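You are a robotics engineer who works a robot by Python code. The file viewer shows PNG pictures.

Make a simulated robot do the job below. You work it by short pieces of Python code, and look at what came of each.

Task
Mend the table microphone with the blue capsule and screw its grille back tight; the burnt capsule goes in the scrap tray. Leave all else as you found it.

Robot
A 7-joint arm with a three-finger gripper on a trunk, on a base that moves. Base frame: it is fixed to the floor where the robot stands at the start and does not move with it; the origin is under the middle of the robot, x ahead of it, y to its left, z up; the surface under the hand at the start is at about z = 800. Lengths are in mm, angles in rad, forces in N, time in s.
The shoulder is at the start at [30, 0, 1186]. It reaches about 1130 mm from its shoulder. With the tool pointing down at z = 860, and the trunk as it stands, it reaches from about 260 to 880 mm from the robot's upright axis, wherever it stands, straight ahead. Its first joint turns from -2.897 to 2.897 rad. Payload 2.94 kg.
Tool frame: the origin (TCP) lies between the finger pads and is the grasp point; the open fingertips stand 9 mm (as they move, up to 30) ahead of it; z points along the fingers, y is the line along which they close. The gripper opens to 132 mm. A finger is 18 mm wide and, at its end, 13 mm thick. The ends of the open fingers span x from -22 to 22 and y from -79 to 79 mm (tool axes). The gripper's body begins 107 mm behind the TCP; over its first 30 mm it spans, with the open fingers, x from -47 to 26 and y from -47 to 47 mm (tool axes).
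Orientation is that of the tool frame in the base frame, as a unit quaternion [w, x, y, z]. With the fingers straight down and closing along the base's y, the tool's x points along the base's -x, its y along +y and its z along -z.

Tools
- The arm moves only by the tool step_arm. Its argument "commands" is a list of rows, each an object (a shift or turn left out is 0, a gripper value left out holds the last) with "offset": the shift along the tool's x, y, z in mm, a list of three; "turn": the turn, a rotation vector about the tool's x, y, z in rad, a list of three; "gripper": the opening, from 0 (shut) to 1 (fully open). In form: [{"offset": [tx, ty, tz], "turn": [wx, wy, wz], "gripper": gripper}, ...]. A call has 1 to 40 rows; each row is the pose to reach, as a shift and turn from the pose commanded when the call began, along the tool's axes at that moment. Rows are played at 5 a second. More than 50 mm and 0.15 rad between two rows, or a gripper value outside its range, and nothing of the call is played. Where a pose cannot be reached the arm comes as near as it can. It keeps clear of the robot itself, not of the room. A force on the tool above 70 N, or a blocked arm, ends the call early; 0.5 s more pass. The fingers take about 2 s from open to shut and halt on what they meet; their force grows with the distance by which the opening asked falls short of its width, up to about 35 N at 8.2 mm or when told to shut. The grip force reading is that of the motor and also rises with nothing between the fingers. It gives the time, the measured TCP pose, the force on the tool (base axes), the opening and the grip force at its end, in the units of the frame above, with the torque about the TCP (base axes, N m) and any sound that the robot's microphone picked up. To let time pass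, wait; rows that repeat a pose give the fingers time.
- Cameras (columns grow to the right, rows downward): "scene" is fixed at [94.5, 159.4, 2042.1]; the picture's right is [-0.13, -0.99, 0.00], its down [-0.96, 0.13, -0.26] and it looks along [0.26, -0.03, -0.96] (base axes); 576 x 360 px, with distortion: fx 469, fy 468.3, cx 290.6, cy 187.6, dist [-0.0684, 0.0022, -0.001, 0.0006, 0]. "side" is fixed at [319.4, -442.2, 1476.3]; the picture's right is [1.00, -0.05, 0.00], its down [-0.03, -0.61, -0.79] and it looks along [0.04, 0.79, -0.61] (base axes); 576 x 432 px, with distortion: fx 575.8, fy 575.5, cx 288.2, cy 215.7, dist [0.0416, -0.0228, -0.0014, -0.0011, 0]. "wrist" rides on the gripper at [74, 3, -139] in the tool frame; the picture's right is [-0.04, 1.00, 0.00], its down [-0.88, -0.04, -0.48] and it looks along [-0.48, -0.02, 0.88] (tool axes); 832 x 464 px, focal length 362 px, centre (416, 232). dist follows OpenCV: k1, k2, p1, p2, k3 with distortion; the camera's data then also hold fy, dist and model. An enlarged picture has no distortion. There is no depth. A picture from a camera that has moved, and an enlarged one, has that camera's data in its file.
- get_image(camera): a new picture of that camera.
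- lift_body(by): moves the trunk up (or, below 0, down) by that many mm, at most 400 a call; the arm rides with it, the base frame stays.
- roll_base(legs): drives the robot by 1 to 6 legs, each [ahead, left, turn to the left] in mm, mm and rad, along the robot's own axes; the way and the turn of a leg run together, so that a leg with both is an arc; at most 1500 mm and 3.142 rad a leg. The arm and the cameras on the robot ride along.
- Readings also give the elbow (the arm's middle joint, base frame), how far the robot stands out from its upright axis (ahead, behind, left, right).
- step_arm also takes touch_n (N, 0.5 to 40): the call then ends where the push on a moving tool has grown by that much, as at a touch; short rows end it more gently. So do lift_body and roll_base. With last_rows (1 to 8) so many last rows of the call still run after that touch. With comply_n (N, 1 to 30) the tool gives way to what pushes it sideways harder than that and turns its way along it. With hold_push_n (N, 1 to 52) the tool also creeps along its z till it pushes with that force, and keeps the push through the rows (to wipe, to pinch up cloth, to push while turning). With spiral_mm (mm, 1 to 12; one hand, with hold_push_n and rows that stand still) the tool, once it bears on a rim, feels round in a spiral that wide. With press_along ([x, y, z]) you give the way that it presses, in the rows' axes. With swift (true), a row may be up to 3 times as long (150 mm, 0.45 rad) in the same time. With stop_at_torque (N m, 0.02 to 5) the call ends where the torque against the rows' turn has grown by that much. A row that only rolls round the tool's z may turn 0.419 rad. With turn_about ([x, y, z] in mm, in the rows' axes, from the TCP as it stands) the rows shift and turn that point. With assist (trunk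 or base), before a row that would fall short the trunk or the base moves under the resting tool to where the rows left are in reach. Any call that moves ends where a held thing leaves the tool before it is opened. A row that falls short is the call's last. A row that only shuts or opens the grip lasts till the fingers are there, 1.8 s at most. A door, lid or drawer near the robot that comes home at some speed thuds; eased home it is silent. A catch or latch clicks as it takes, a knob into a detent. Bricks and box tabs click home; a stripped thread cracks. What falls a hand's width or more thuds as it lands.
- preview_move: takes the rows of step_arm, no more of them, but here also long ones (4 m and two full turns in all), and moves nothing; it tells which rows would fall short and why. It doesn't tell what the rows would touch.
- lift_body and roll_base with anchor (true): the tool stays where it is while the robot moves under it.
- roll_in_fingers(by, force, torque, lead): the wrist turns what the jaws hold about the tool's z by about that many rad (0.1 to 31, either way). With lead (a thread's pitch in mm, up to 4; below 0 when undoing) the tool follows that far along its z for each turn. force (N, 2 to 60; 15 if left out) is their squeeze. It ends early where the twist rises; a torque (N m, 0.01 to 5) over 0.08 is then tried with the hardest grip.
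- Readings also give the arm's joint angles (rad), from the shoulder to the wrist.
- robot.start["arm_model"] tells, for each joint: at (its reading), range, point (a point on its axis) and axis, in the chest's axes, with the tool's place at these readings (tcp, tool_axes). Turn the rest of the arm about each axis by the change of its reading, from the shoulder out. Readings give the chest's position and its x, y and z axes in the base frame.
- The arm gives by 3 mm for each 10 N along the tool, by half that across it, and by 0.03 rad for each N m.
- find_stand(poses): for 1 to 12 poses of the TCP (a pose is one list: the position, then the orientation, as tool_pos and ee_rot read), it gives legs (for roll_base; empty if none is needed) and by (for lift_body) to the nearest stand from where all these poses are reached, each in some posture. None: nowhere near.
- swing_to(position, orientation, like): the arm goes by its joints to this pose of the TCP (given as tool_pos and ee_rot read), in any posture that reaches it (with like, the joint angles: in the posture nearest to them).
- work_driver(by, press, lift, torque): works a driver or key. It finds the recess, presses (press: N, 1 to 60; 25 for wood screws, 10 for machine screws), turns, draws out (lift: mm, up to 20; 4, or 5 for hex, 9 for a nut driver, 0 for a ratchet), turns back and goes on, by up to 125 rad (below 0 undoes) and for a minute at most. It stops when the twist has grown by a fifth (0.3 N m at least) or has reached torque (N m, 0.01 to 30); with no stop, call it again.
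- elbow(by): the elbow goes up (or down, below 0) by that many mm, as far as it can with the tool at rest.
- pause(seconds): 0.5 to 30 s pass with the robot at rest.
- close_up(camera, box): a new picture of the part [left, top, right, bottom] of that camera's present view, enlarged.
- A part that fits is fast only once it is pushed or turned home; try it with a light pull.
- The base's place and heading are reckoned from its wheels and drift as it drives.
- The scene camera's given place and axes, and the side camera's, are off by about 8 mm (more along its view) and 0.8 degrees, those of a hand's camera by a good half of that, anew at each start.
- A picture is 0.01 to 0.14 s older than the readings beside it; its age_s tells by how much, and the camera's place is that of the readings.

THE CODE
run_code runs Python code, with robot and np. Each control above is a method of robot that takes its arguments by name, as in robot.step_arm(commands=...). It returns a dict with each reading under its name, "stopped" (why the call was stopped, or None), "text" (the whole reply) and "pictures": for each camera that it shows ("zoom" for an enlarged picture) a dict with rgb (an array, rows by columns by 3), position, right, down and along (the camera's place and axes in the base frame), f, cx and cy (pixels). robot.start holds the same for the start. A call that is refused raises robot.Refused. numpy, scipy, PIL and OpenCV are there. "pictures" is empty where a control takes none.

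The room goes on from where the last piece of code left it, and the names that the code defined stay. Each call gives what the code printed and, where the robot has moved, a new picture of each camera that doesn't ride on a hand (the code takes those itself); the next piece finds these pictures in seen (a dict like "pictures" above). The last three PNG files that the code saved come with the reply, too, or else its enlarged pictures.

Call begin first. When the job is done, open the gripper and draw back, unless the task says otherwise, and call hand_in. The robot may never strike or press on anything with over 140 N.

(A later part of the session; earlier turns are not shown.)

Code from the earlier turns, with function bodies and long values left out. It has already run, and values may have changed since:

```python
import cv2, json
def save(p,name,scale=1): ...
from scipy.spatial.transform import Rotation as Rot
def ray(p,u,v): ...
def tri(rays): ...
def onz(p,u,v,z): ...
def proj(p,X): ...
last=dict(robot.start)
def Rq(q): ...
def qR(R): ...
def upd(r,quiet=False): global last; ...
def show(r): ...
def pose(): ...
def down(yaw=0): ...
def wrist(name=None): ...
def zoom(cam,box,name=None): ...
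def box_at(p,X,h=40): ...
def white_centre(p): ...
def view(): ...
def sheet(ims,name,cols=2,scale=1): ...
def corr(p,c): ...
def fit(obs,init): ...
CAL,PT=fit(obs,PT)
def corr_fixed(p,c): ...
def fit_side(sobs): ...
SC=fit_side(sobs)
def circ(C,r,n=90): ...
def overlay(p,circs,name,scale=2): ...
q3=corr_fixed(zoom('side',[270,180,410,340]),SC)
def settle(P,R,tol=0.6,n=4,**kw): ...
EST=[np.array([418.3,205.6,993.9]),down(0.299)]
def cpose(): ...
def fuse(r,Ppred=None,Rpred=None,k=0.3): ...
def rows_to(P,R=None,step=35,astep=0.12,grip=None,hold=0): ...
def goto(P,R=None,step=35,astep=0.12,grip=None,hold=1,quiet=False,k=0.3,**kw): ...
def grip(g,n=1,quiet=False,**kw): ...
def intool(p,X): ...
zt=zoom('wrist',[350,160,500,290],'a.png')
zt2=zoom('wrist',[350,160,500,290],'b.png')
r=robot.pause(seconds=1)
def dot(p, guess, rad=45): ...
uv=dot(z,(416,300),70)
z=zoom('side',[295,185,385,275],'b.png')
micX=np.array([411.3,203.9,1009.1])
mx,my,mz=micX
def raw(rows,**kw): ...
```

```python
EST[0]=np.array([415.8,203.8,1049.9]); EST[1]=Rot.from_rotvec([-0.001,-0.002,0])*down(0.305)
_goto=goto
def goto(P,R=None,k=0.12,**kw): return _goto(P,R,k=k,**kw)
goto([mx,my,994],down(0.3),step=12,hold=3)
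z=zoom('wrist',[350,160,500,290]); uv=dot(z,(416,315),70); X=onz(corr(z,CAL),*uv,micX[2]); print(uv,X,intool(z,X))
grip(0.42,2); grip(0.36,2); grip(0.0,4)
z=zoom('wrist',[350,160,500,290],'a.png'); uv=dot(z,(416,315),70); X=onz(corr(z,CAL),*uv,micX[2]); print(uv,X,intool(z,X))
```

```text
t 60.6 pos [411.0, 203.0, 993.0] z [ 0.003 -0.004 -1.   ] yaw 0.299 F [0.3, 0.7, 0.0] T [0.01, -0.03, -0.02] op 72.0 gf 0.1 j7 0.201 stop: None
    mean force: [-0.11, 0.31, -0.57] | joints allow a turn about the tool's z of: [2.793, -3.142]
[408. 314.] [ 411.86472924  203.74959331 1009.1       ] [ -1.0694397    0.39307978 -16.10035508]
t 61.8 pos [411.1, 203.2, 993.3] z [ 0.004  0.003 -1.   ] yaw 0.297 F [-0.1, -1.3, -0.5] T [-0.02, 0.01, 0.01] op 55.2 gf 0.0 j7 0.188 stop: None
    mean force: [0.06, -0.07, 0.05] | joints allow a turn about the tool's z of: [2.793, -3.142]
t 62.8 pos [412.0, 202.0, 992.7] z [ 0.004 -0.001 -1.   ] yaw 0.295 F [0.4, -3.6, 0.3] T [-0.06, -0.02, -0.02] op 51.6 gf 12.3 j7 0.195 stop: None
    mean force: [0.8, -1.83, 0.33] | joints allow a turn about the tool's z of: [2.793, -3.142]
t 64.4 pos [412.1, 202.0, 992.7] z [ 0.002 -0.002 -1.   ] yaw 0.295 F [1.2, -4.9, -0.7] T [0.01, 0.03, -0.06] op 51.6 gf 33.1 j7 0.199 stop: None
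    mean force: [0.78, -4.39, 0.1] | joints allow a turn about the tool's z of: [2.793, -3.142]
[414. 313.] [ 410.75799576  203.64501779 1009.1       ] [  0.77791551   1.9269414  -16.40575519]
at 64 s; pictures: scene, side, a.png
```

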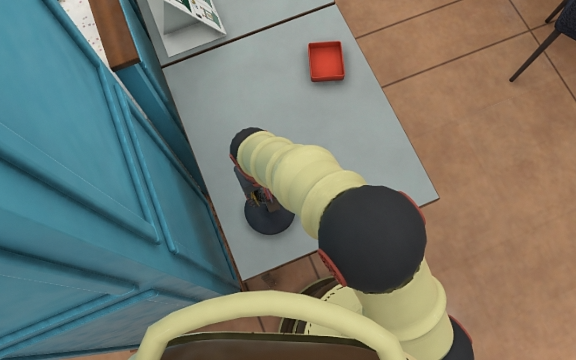

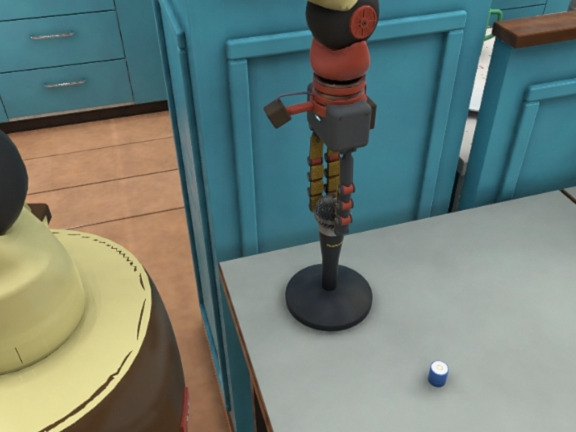

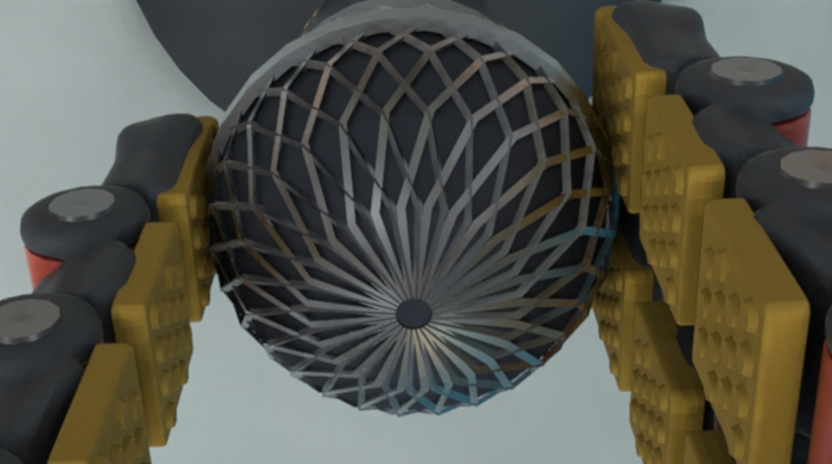

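```python
goto(EST[0]+[0.2,-1.2,0],hold=3,k=0)
def pics(ims):
    a=zoom('side',[295,185,385,275])['rgb']; z=zoom('wrist',[350,160,500,290]); uv=dot(z,(416,315),70); print('   dot',uv)
    ims.append(np.hstack([a,z['rgb'][:435,120:720]]))
ims=[]; pics(ims)
r=robot.step_arm(commands=[{}]*6,hold_push_n=14); upd(r); pics(ims)
r=robot.step_arm(commands=[{'turn':[0,0,-0.04*k]} for k in (1,2,3,4,4,4)],hold_push_n=14); upd(r); pics(ims)
sheet(ims,'a.png',1)
```

```text
t 65.3 pos [412.1, 202.0, 992.7] z [ 0.002 -0.002 -1.   ] yaw 0.295 F [1.0, -1.3, 0.4] T [0.03, 0.05, -0.05] op 51.6 gf 33.2 j7 0.195 stop: None
    mean force: [0.86, -2.01, -0.2] | joints allow a turn about the tool's z of: [2.793, -3.142]
   dot [414. 313.]
t 66.7 pos [410.9, 202.1, 992.0] z [ 0.002  0.    -1.   ] yaw 0.297 F [-4.9, -3.6, 14.6] T [-0.07, 0.03, 0.05] op 51.0 gf 32.7 j7 0.195 stop: None
    mean force: [-2.73, -2.84, 12.69] | joints allow a turn about the tool's z of: [2.793, -3.142]
   dot [414. 319.]
t 68.1 pos [411.6, 200.7, 989.6] z [ 0.002  0.    -1.   ] yaw 0.448 F [-4.3, -4.2, 12.7] T [-0.04, 0.06, -0.23] op 51.0 gf 32.6 j7 0.042 stop: None
    mean force: [-2.67, -4.12, 11.49] | joints allow a turn about the tool's z of: [2.967, -2.967]
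   dot [417. 329.]
at 68 s; pictures: scene, side, a.png
```

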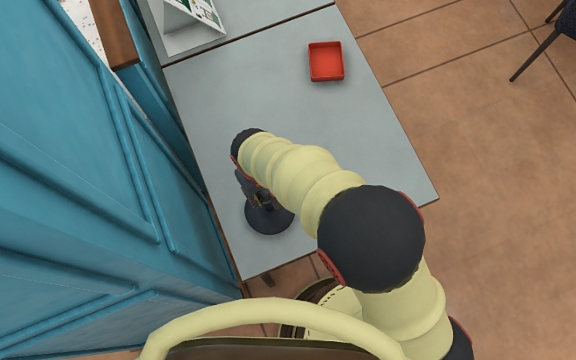

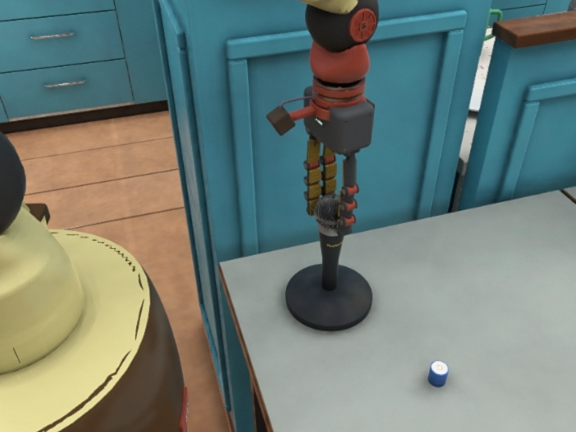

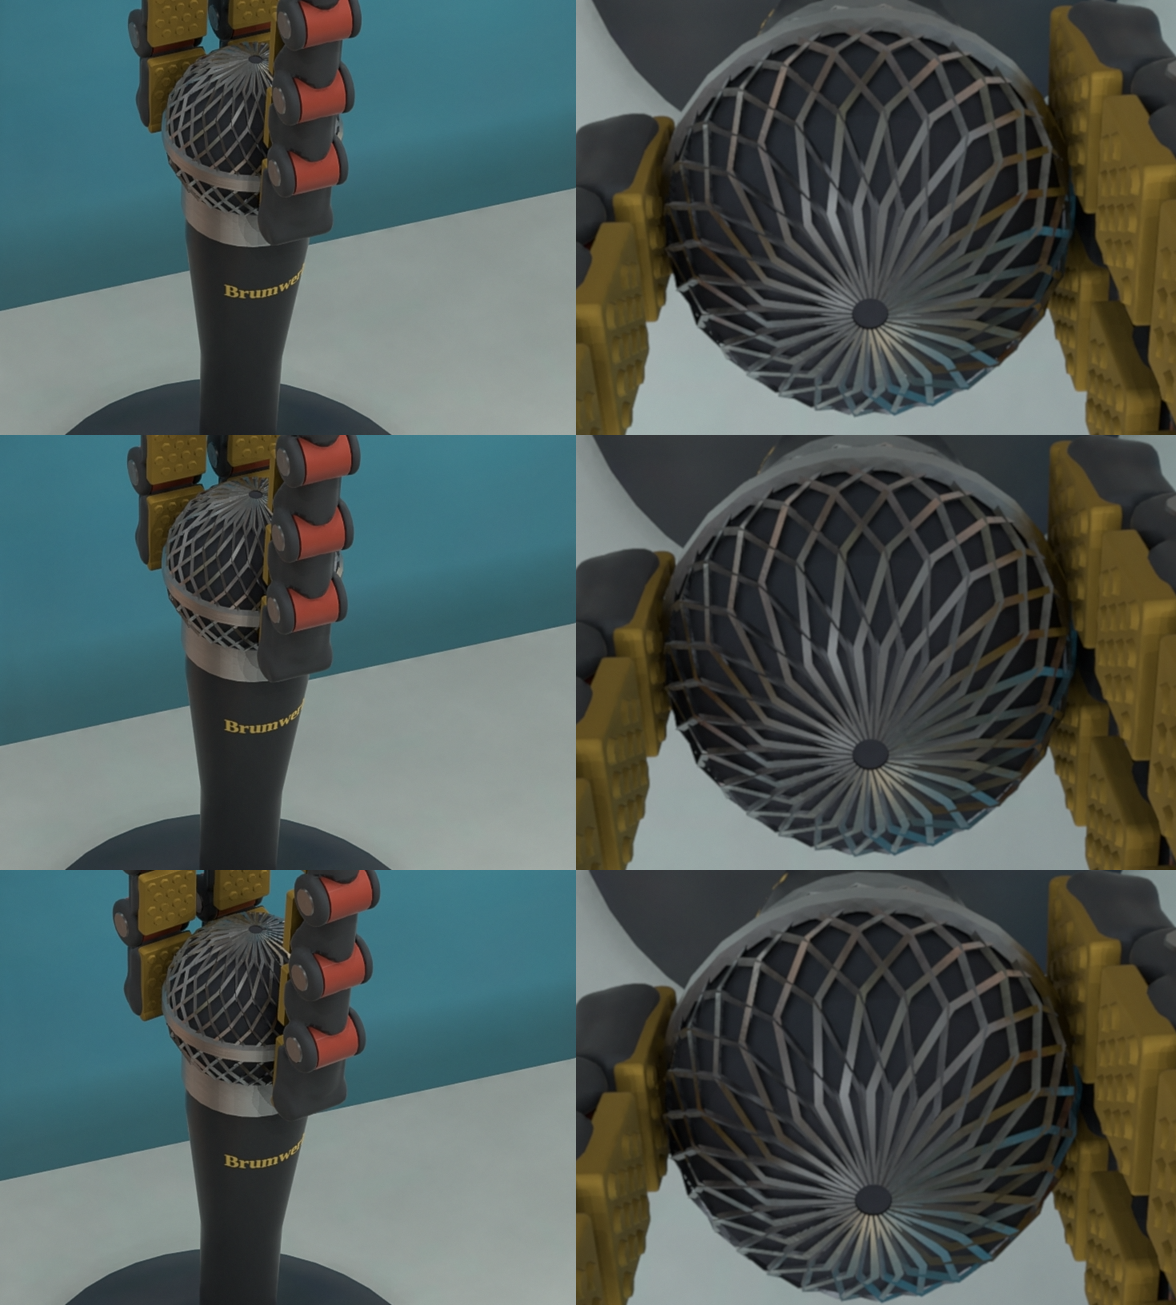

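```python
ims=[]
for i in range(3):
    r=robot.step_arm(commands=[{'turn':[0,0,-0.04*k]} for k in (1,2,3,3)]); upd(r); pics(ims)
sheet(ims,'a.png',1)
```

```text
t 69.0 pos [412.3, 202.4, 987.8] z [ 0.009  0.005 -1.   ] yaw 0.570 F [-0.2, -1.5, 8.0] T [0.01, 0.02, -0.27] op 50.8 gf 31.8 j7 -0.079 stop: None
    joints allow a turn about the tool's z of: [2.967, -2.793]
   dot [416. 331.]
t 69.9 pos [412.2, 203.5, 986.0] z [ 0.008  0.007 -1.   ] yaw 0.683 F [2.5, 0.9, 4.0] T [0.06, 0.02, -0.34] op 50.4 gf 30.1 j7 -0.201 stop: None
    joints allow a turn about the tool's z of: [3.142, -2.793]
   dot [414. 324.]
t 70.9 pos [412.2, 204.0, 985.9] z [ 0.003 -0.001 -1.   ] yaw 0.810 F [-0.8, 2.3, 4.4] T [0.02, -0.02, -0.25] op 50.4 gf 30.1 j7 -0.325 stop: None
    joints allow a turn about the tool's z of: [3.316, -2.618]
   dot [413. 321.]
at 71 s; pictures: scene, side, a.png
```

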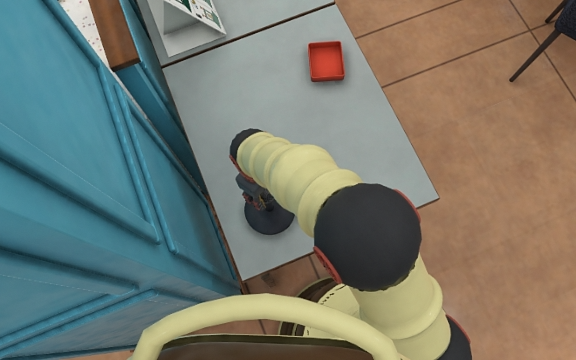

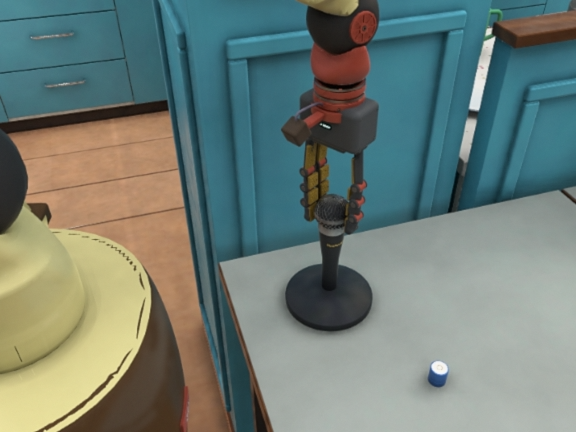

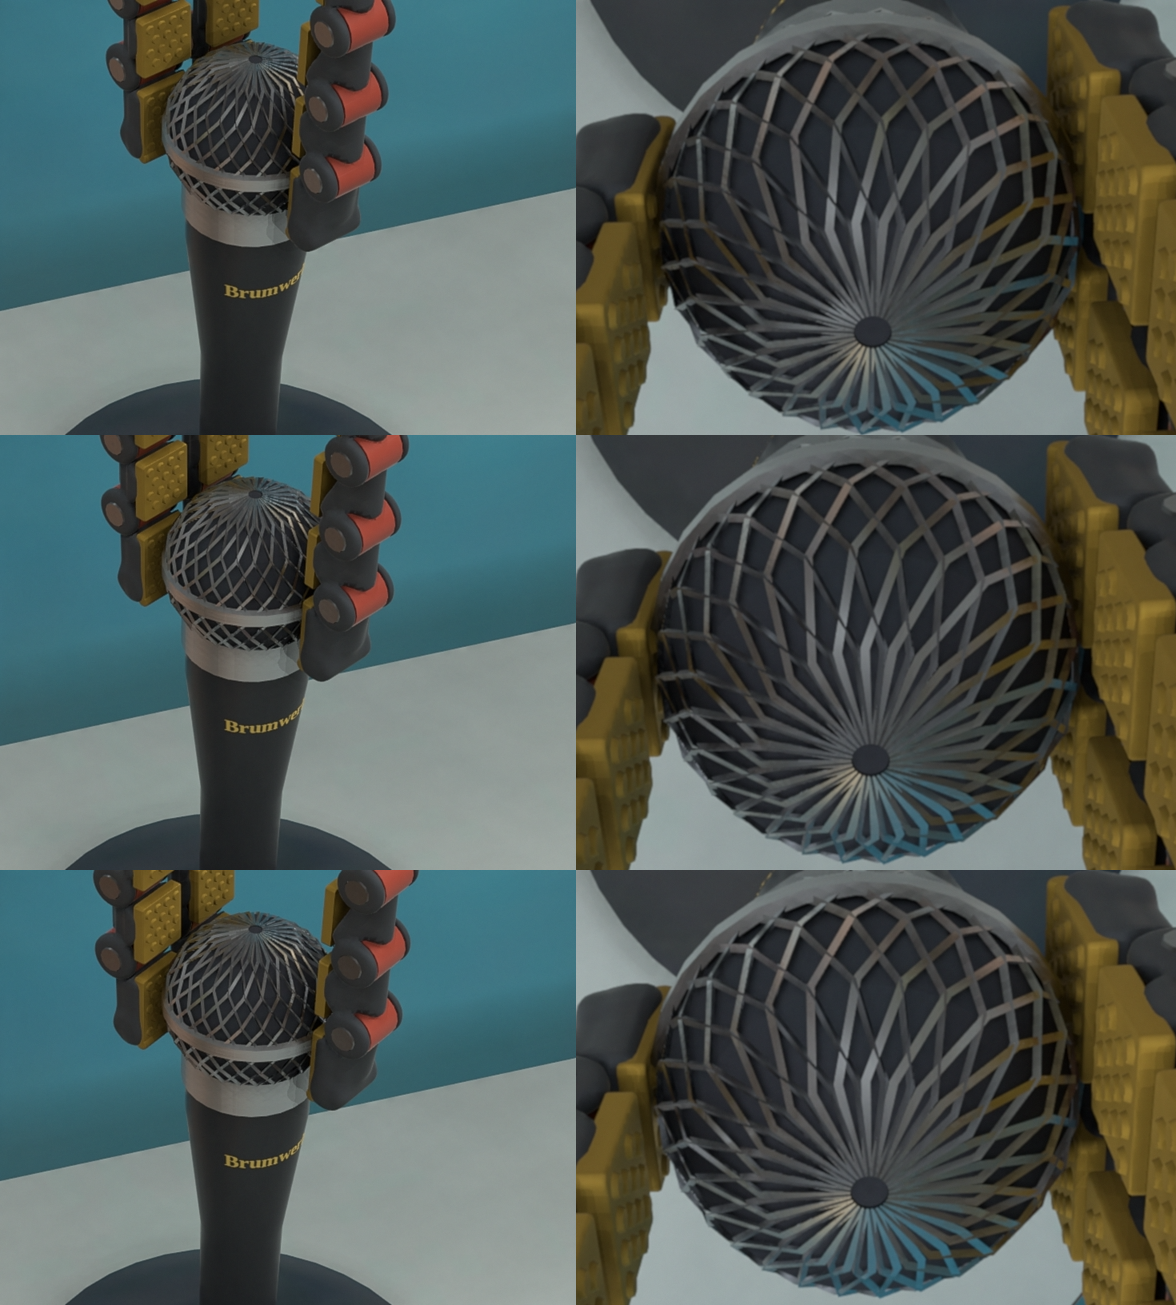

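```python
ims=[]
for i in range(3):
    r=robot.step_arm(commands=[{'turn':[0,0,-0.06*k]} for k in (1,2,3,4,4)]); upd(r); pics(ims)
sheet(ims,'a.png',1)
```

```text
t 72.2 pos [412.6, 205.4, 986.8] z [ 0.007  0.004 -1.   ] yaw 1.061 F [-0.9, 5.3, 4.3] T [-0.01, 0.08, -0.08] op 50.4 gf 30.4 j7 -0.574 stop: None
    joints allow a turn about the tool's z of: [3.491, -2.443]
   dot [411. 322.]
t 73.2 pos [412.1, 205.5, 986.9] z [ 0.005  0.004 -1.   ] yaw 1.295 F [-3.4, 8.5, 5.1] T [-0.03, 0.04, -0.06] op 50.4 gf 29.7 j7 -0.819 stop: None
    joints allow a turn about the tool's z of: [3.665, -2.094]
   dot [412. 322.]
t 74.3 pos [410.7, 205.5, 987.1] z [ 0.003  0.006 -1.   ] yaw 1.534 F [-4.4, 6.0, 4.8] T [0.0, 0.07, -0.03] op 50.4 gf 30.4 j7 -1.054 stop: None
    joints allow a turn about the tool's z of: [4.014, -1.92]
   dot [412. 322.]
at 74 s; pictures: scene, side, a.png
```

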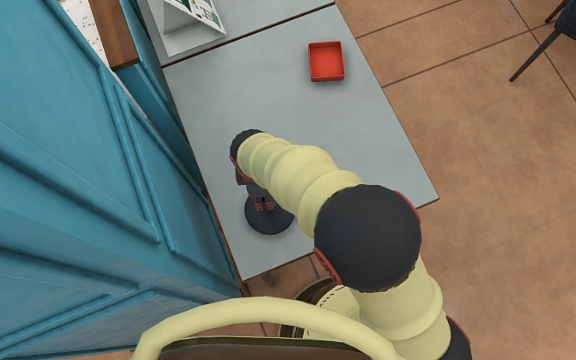

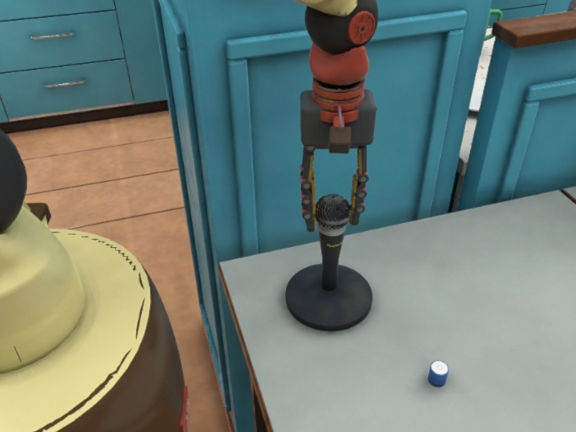

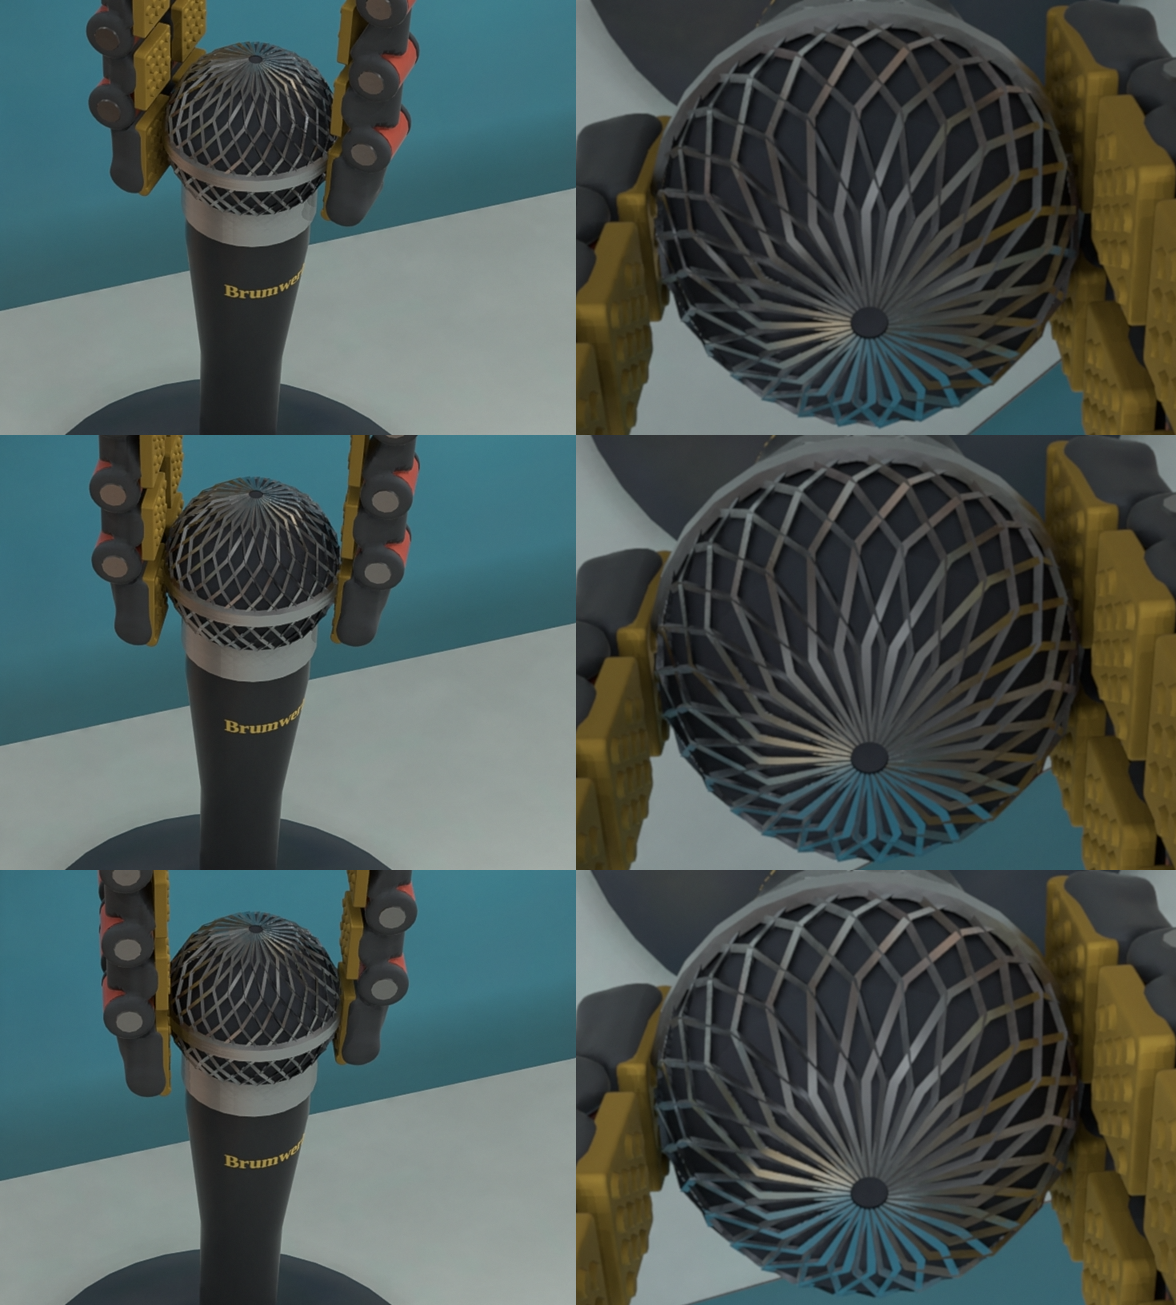

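```python
grip(0.40,2,quiet=True); grip(0.52,3)
EST[0]=np.array([411.5,203.0,985.6]); EST[1]=down(1.537)
def locate(zz=None,quiet=False):
    z=zoom('wrist',[350,160,500,290]); q=corr(z,CAL); zz=micX[2] if zz is None else zz
    uv=dot(z,proj(q,[micX[0],micX[1],zz]),70); X=onz(q,*uv,zz); print('dot',uv,np.round(X,1),np.round(intool(z,X),1)); return X,z
locate()
goto([411.3,203.5,993],down(0.9),hold=3); locate()
goto([411.3,203.5,993],down(0.3),hold=3); locate()
print(EST[0])
```

```text
t 77.7 pos [410.6, 206.0, 986.9] z [ 0.001  0.001 -1.   ] yaw 1.537 F [0.1, -0.7, -0.4] T [0.01, -0.03, -0.01] op 68.5 gf 0.1 j7 -1.045 stop: None
    mean force: [-0.11, -0.02, 0.15] | joints allow a turn about the tool's z of: [4.014, -1.92]
dot [411. 319.] [ 410.1  204.3 1009.1] [  1.7   0.4 -22.2]
t 79.5 pos [411.7, 202.2, 991.3] z [ 0.002  0.001 -1.   ] yaw 0.904 F [0.2, 1.2, -1.0] T [0.03, 0.01, 0.02] op 68.5 gf 0.0 j7 -0.417 stop: None
    mean force: [-0.21, 0.28, 0.34] | joints allow a turn about the tool's z of: [3.316, -2.443]
dot [414. 318.] [ 412.   202.7 1009.1] [ -0.6   0.  -17.8]
t 81.4 pos [410.8, 203.0, 992.4] z [ 0.  0. -1.] yaw 0.299 F [-0.2, -1.0, 0.8] T [-0.02, -0.03, 0.02] op 68.5 gf 0.0 j7 0.187 stop: None
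    mean force: [0.04, -0.13, 0.05] | joints allow a turn about the tool's z of: [2.793, -3.142]
dot [404. 314.] [ 410.7  203.6 1009.1] [ -0.1   0.5 -16.7]
[411.24  203.44  992.928]
at 81 s; pictures: scene, side, 139_zoom.png, 141_zoom.png, 143_zoom.png
```

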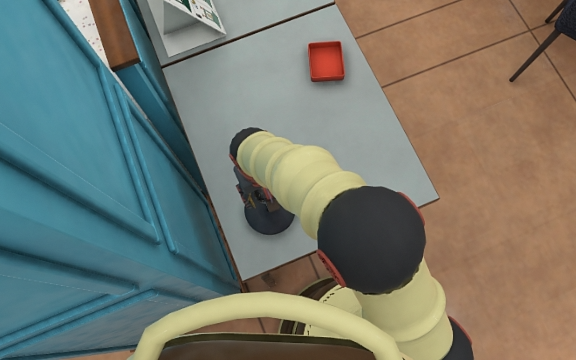

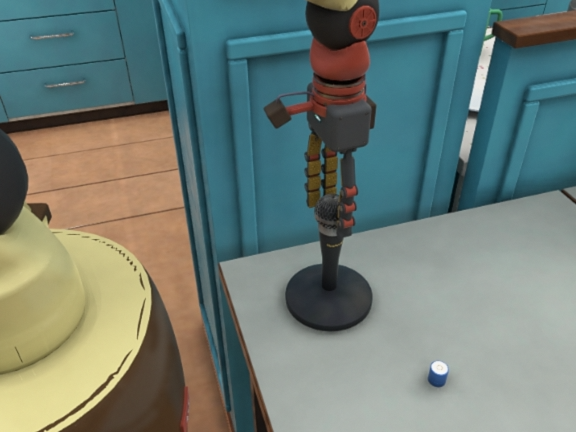

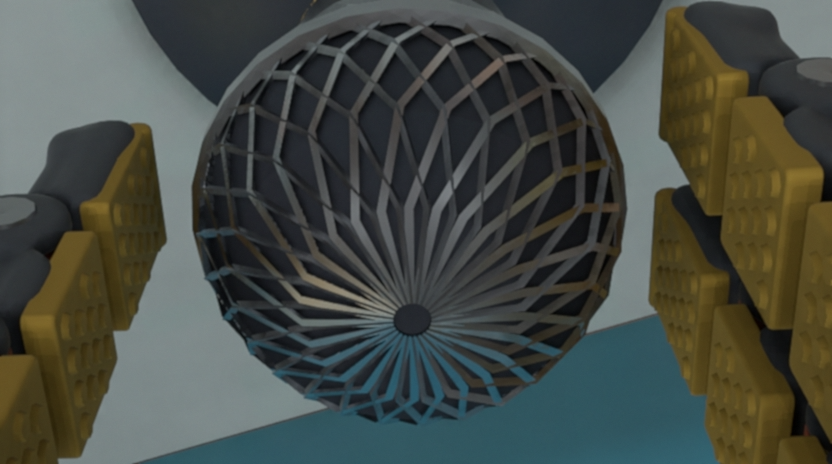

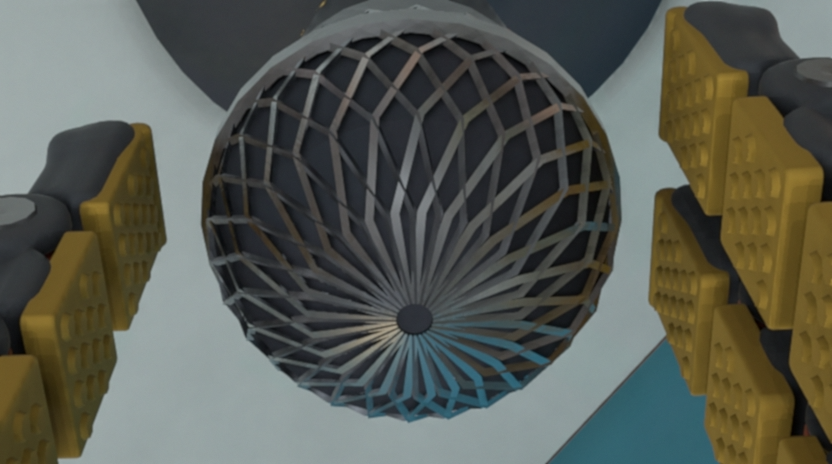

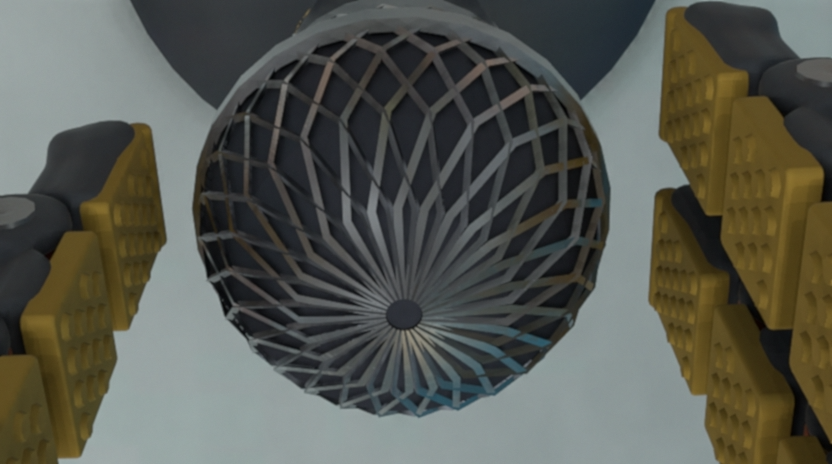

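```python
goto([411.2,203.2,993],down(0.6),hold=2)
zA=zoom('side',[300,185,365,255])
r=robot.roll_in_fingers(by=-6.28,force=12,lead=-1.5); upd(r); print(r['text'])
zB=zoom('side',[300,185,365,255]); sheet([zA['rgb'],zB['rgb']],'a.png')
```

```text
t 82.5 pos [410.8, 202.9, 991.4] z [ 0.005 -0.003 -1.   ] yaw 0.603 F [-0.1, -0.7, 0.8] T [-0.02, 0.0, 0.01] op 68.5 gf 0.1 j7 -0.108 stop: None
    mean force: [0.23, 0.54, 0.49] | joints allow a turn about the tool's z of: [2.967, -2.793]
t 116.2 pos [410.5, 202.3, 994.7] z [ 0.006 -0.    -1.   ] yaw 0.599 F [0.3, -0.6, 0.8] T [0.0, 0.0, 0.03] op 63.8 gf 0.1 j7 -0.106 stop: None
    mean force: [0.09, -0.1, -0.56] | fingers rolled: -6.283 | strokes: 4
t: 116.2
tool_pos: [410.5, 202.3, 994.7]
ee_rot: [0.003, -0.295, 0.955, -0.001]
contact_force: [0.3, -0.6, 0.8]
mean force: [0.09, -0.1, -0.56]
ft_torque: [0.0, 0.0, 0.03]
opening: 63.8
grasp_force: 0.1
joint angles: [-0.487, -0.023, 0.588, 1.951, -0.007, 0.616, -0.106]
elbow: [162.1, 68.3, 1575.2]
trunk travel left (down, up): [-250.0, 290.0]
robot x, y, heading: [-1.7, 1.0, 0.003]
stands out: [475.0, 270.0, 278.0, 270.0]
chest position: [3.3, 2.5, 1185.2]
chest axes: [[1.0, 0.0, -0.0031], [0.0, 1.0, -0.0023], [0.0031, 0.0023, 1.0]]
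fingers rolled: -6.283
strokes: 4
at 116 s; pictures: scene, side, a.png
```

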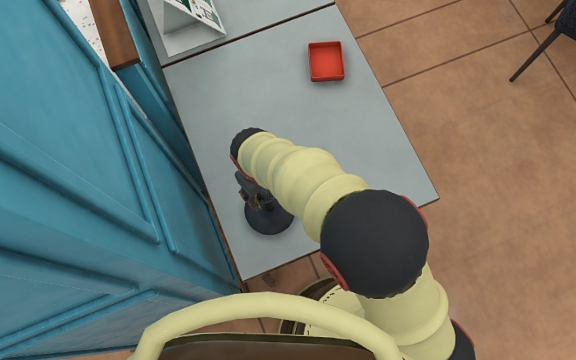

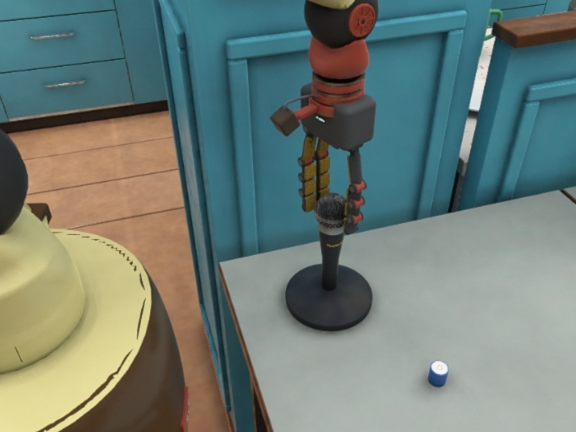

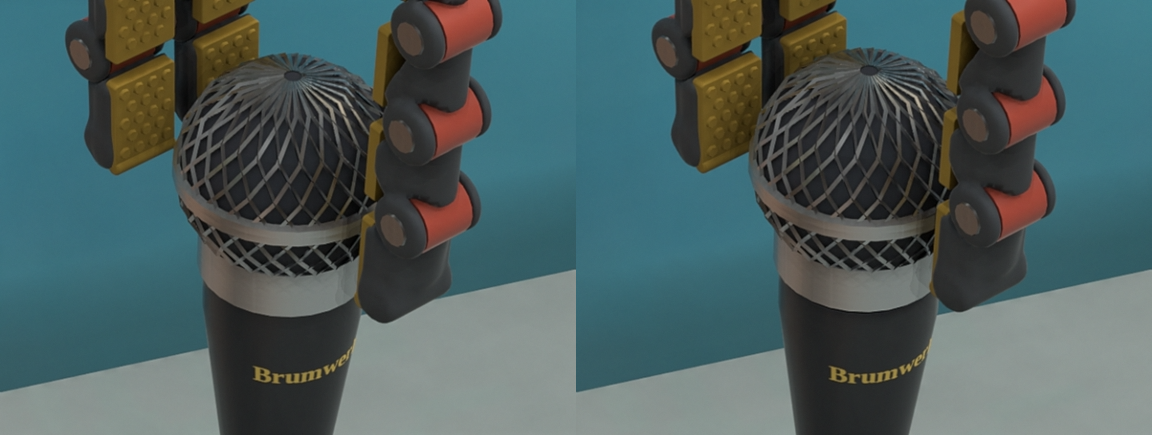

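```python
r=robot.roll_in_fingers(by=-12.56,force=12,lead=-1.5); upd(r)
zC=zoom('side',[300,185,365,255]); sheet([zB['rgb'],zC['rgb']],'a.png')
```

```text
t 163.8 pos [410.9, 202.7, 1003.3] z [ 0.004  0.006 -1.   ] yaw 3.038 F [0.5, -0.5, -1.0] T [0.01, 0.02, 0.0] op 50.6 gf 33.4 j7 -2.559 stop: it has come off its thread and is still held
    fingers rolled: -11.868 | strokes: 5 | stopped: it has come off its thread and is still held
at 164 s; pictures: scene, side, a.png
```

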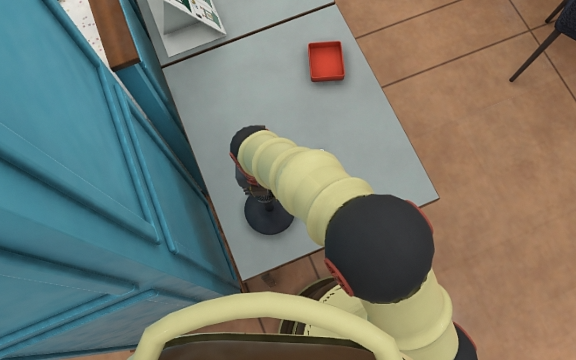

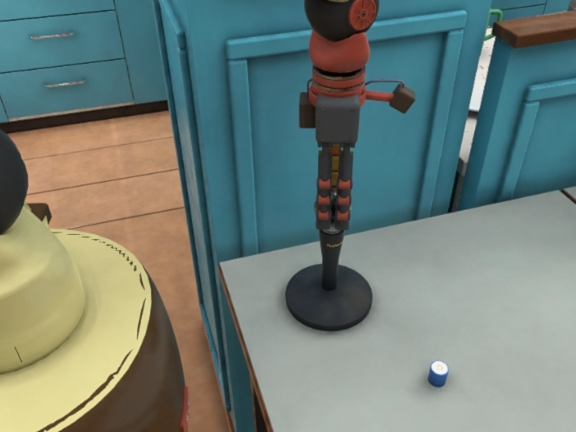

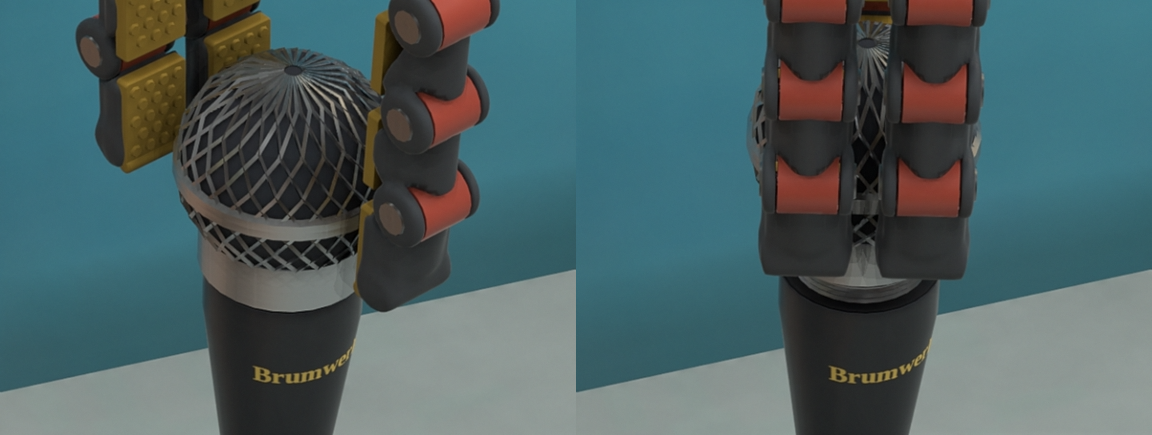

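```python
EST[0]=np.array([411.0,203.0,1003.3]); EST[1]=Rot.from_rotvec([0.002,-0.002,0])*down(3.038)
gz=zoom('wrist',[350,160,500,290]); print(dot(gz,(416,315),70))
goto([411,203,1023],step=4,hold=1,touch_n=5)
goto([411,203,1075],step=8,hold=1,touch_n=5)
goto([411,203,1085],down(1.57),hold=2)
zoom('side',[290,130,380,255],'a.png'); zoom('side',[305,200,360,250],'b.png')
gz2=zoom('wrist',[350,160,500,290],'c.png'); print(dot(gz2,(416,315),70))
```

```text
[409. 309.]
t 165.6 pos [410.2, 201.8, 1026.3] z [ 0.008  0.002 -1.   ] yaw 3.042 F [-1.7, -1.7, 13.1] T [-0.08, 0.02, 0.02] op 37.9 gf 16.6 j7 -2.553 stop: stopped in row 6: the force on the tool changed by as much as was asked; the commanded pose now lies on the row's line, as far along as the tool got
    joints allow a turn about the tool's z of: [5.411, -0.349] | stopped in row 6: the force on the tool changed by as much as was asked; the commanded pose now lies on the row's line, as far along as the tool got
t 166.4 pos [411.8, 203.0, 1032.3] z [ 0.006  0.006 -1.   ] yaw 3.042 F [-1.0, -2.7, 16.5] T [-0.04, 0.06, 0.03] op 22.3 gf 21.9 j7 -2.559 stop: stopped in row 1: the force on the tool changed by as much as was asked; the commanded pose now lies on the row's line, as far along as the tool got
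    joints allow a turn about the tool's z of: [5.411, -0.349] | stopped in row 1: the force on the tool changed by as much as was asked; the commanded pose now lies on the row's line, as far along as the tool got
t 167.6 pos [410.7, 202.0, 1035.7] z [ 0.004 -0.001 -1.   ] yaw 2.792 F [0.7, 0.5, 0.6] T [0.01, -0.02, 0.03] op 0.0 gf 29.1 j7 -2.3 stop: stopped in row 4: the held thing left the tool; the commanded pose is now the measured one
    joints allow a turn about the tool's z of: [5.236, -0.698] | stopped in row 4: the held thing left the tool; the commanded pose is now the measured one
[485. 298.]
at 168 s; pictures: scene, side, a.png, b.png, c.png
```

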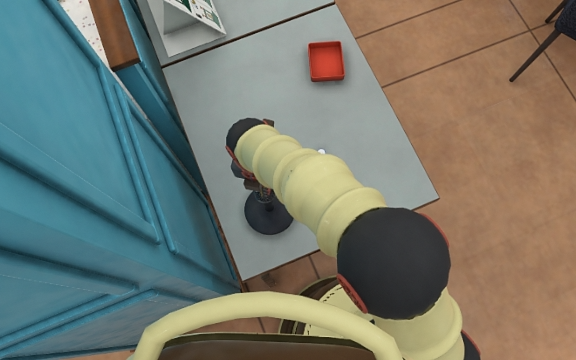

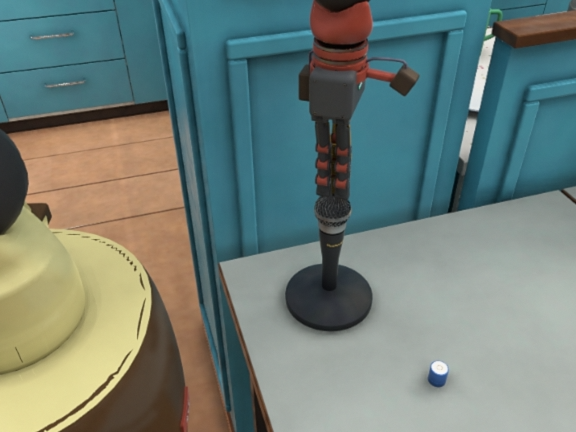

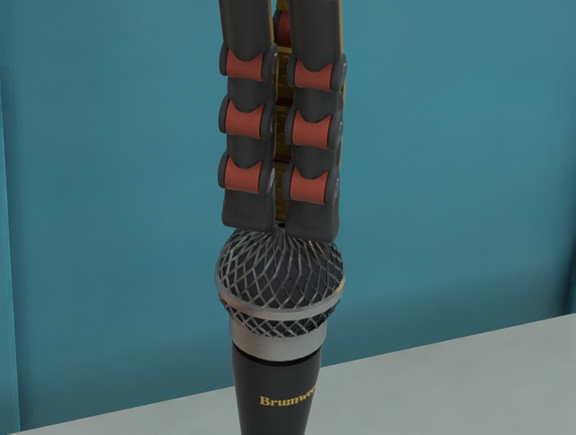

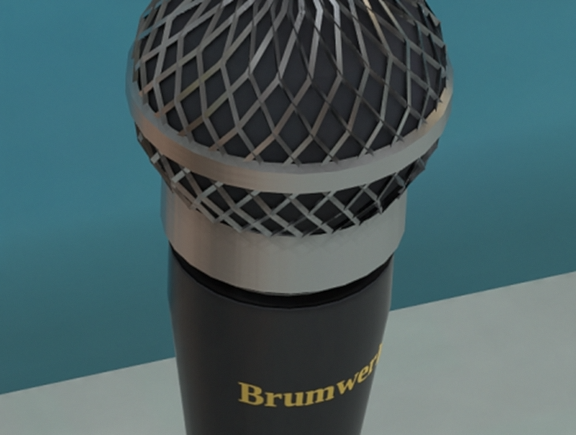

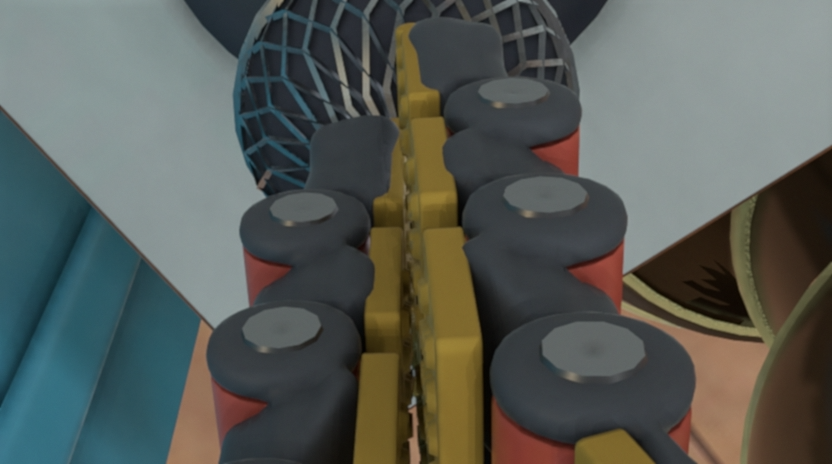

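```python
goto(EST[0]+[0,0,15],hold=1,quiet=True)
grip(0.55,2)
goto([411,203,1050],down(1.57),hold=2)
sheet([gz['rgb'],zt2['rgb']],'a.png')
zD=zoom('side',[300,185,365,255]); sheet([zA['rgb'],zD['rgb']],'b.png')
```

```text
t 170.3 pos [409.4, 202.7, 1051.0] z [ 0.008 -0.001 -1.   ] yaw 2.794 F [0.2, -0.9, -0.1] T [0.01, -0.01, 0.01] op 72.8 gf 0.1 j7 -2.297 stop: None
    mean force: [-0.02, -0.01, 0.03] | joints allow a turn about the tool's z of: [5.236, -0.698]
t 173.3 pos [410.3, 203.0, 1048.6] z [ 0.001 -0.001 -1.   ] yaw 1.565 F [0.5, -0.1, -0.2] T [0.01, 0.01, -0.01] op 72.8 gf 0.0 j7 -1.079 stop: None
    mean force: [-0.09, 0.2, 0.0] | joints allow a turn about the tool's z of: [4.014, -1.92]
at 173 s; pictures: scene, side, a.png, b.png
```

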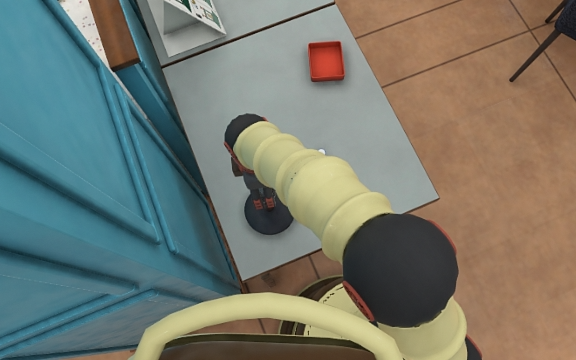

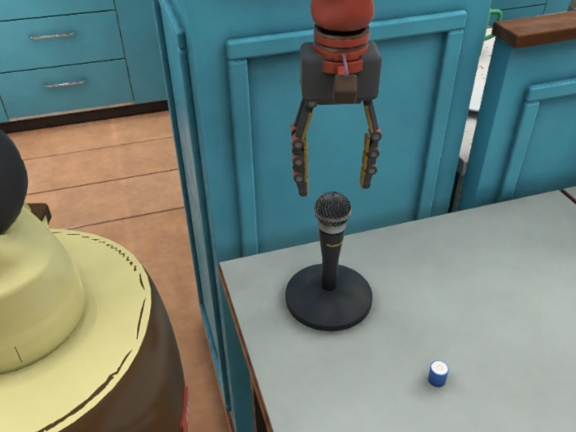

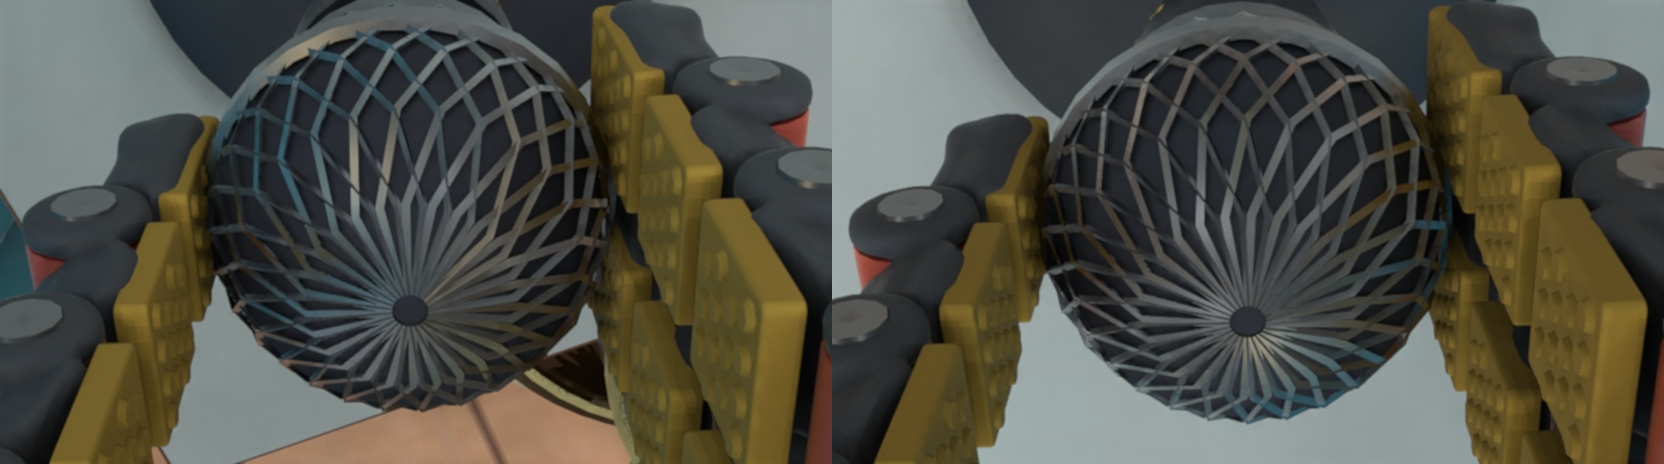

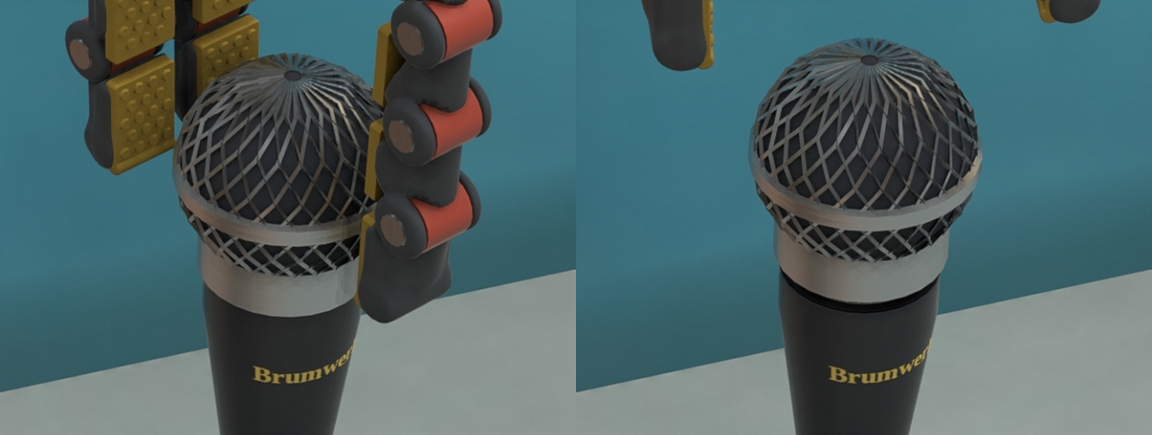

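```python
goto([411,203.2,1030],down(0.9),hold=1,quiet=True)
goto([411,203.2,994],down(0.9),step=12,hold=3)
locate(1013.6)
grip(0.42,2,quiet=True); grip(0.345,4)
locate(1013.6)
goto([411,203.2,994.2],down(1.55),astep=0.1,hold=2)
ims=[]
for z in (997,1001,1006):
    r=goto([411,203.2,z],step=2,hold=2,touch_n=6); pics(ims)
    if r['stopped']: break
sheet(ims,'a.png',1)
```

```text
t 176.2 pos [411.9, 204.3, 994.6] z [ 0.004 -0.003 -1.   ] yaw 0.895 F [0.8, 0.2, -0.5] T [0.0, -0.05, 0.01] op 72.8 gf 0.1 j7 -0.403 stop: None
    mean force: [0.34, -0.17, -0.67] | joints allow a turn about the tool's z of: [3.316, -2.443]
dot [404. 312.] [ 411.9  202.8 1013.6] [  1.1  -1.  -19. ]
t 178.8 pos [411.8, 204.5, 993.3] z [ 0.  0. -1.] yaw 0.898 F [2.2, -2.2, 1.0] T [-0.01, 0.01, 0.04] op 50.4 gf 16.6 j7 -0.405 stop: None
    mean force: [1.28, -1.33, 0.73] | joints allow a turn about the tool's z of: [3.316, -2.443]
dot [410. 311.] [ 412.1  202.3 1013.6] [  1.6  -1.6 -20.3]
t 180.7 pos [411.0, 204.7, 993.5] z [ 0.     0.003 -1.   ] yaw 1.540 F [-0.8, 2.3, 0.1] T [0.07, 0.01, -0.39] op 50.6 gf 16.9 j7 -1.056 stop: None
    mean force: [-0.71, 3.52, 0.0] | joints allow a turn about the tool's z of: [4.014, -1.92]
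t 181.9 pos [409.6, 203.9, 996.6] z [-0.001  0.001 -1.   ] yaw 1.551 F [0.4, 0.3, -0.9] T [0.02, 0.03, 0.02] op 50.6 gf 17.0 j7 -1.061 stop: None
    mean force: [0.2, 0.11, -0.21] | joints allow a turn about the tool's z of: [4.014, -1.92]
   dot [411. 312.]
t 183.0 pos [411.0, 203.8, 1002.4] z [-0.001  0.001 -1.   ] yaw 1.551 F [-0.8, -0.6, -0.2] T [-0.03, 0.03, -0.01] op 50.6 gf 17.2 j7 -1.061 stop: None
    mean force: [0.04, 0.26, -0.42] | joints allow a turn about the tool's z of: [4.014, -1.92]
   dot [410. 313.]
t 184.2 pos [412.3, 203.8, 1006.4] z [-0.001  0.001 -1.   ] yaw 1.551 F [-0.2, 0.4, -1.0] T [0.02, 0.01, -0.01] op 50.6 gf 17.3 j7 -1.059 stop: None
    mean force: [0.0, -0.19, -0.43] | joints allow a turn about the tool's z of: [4.014, -1.92]
   dot [410. 313.]
at 184 s; pictures: scene, side, a.png
```

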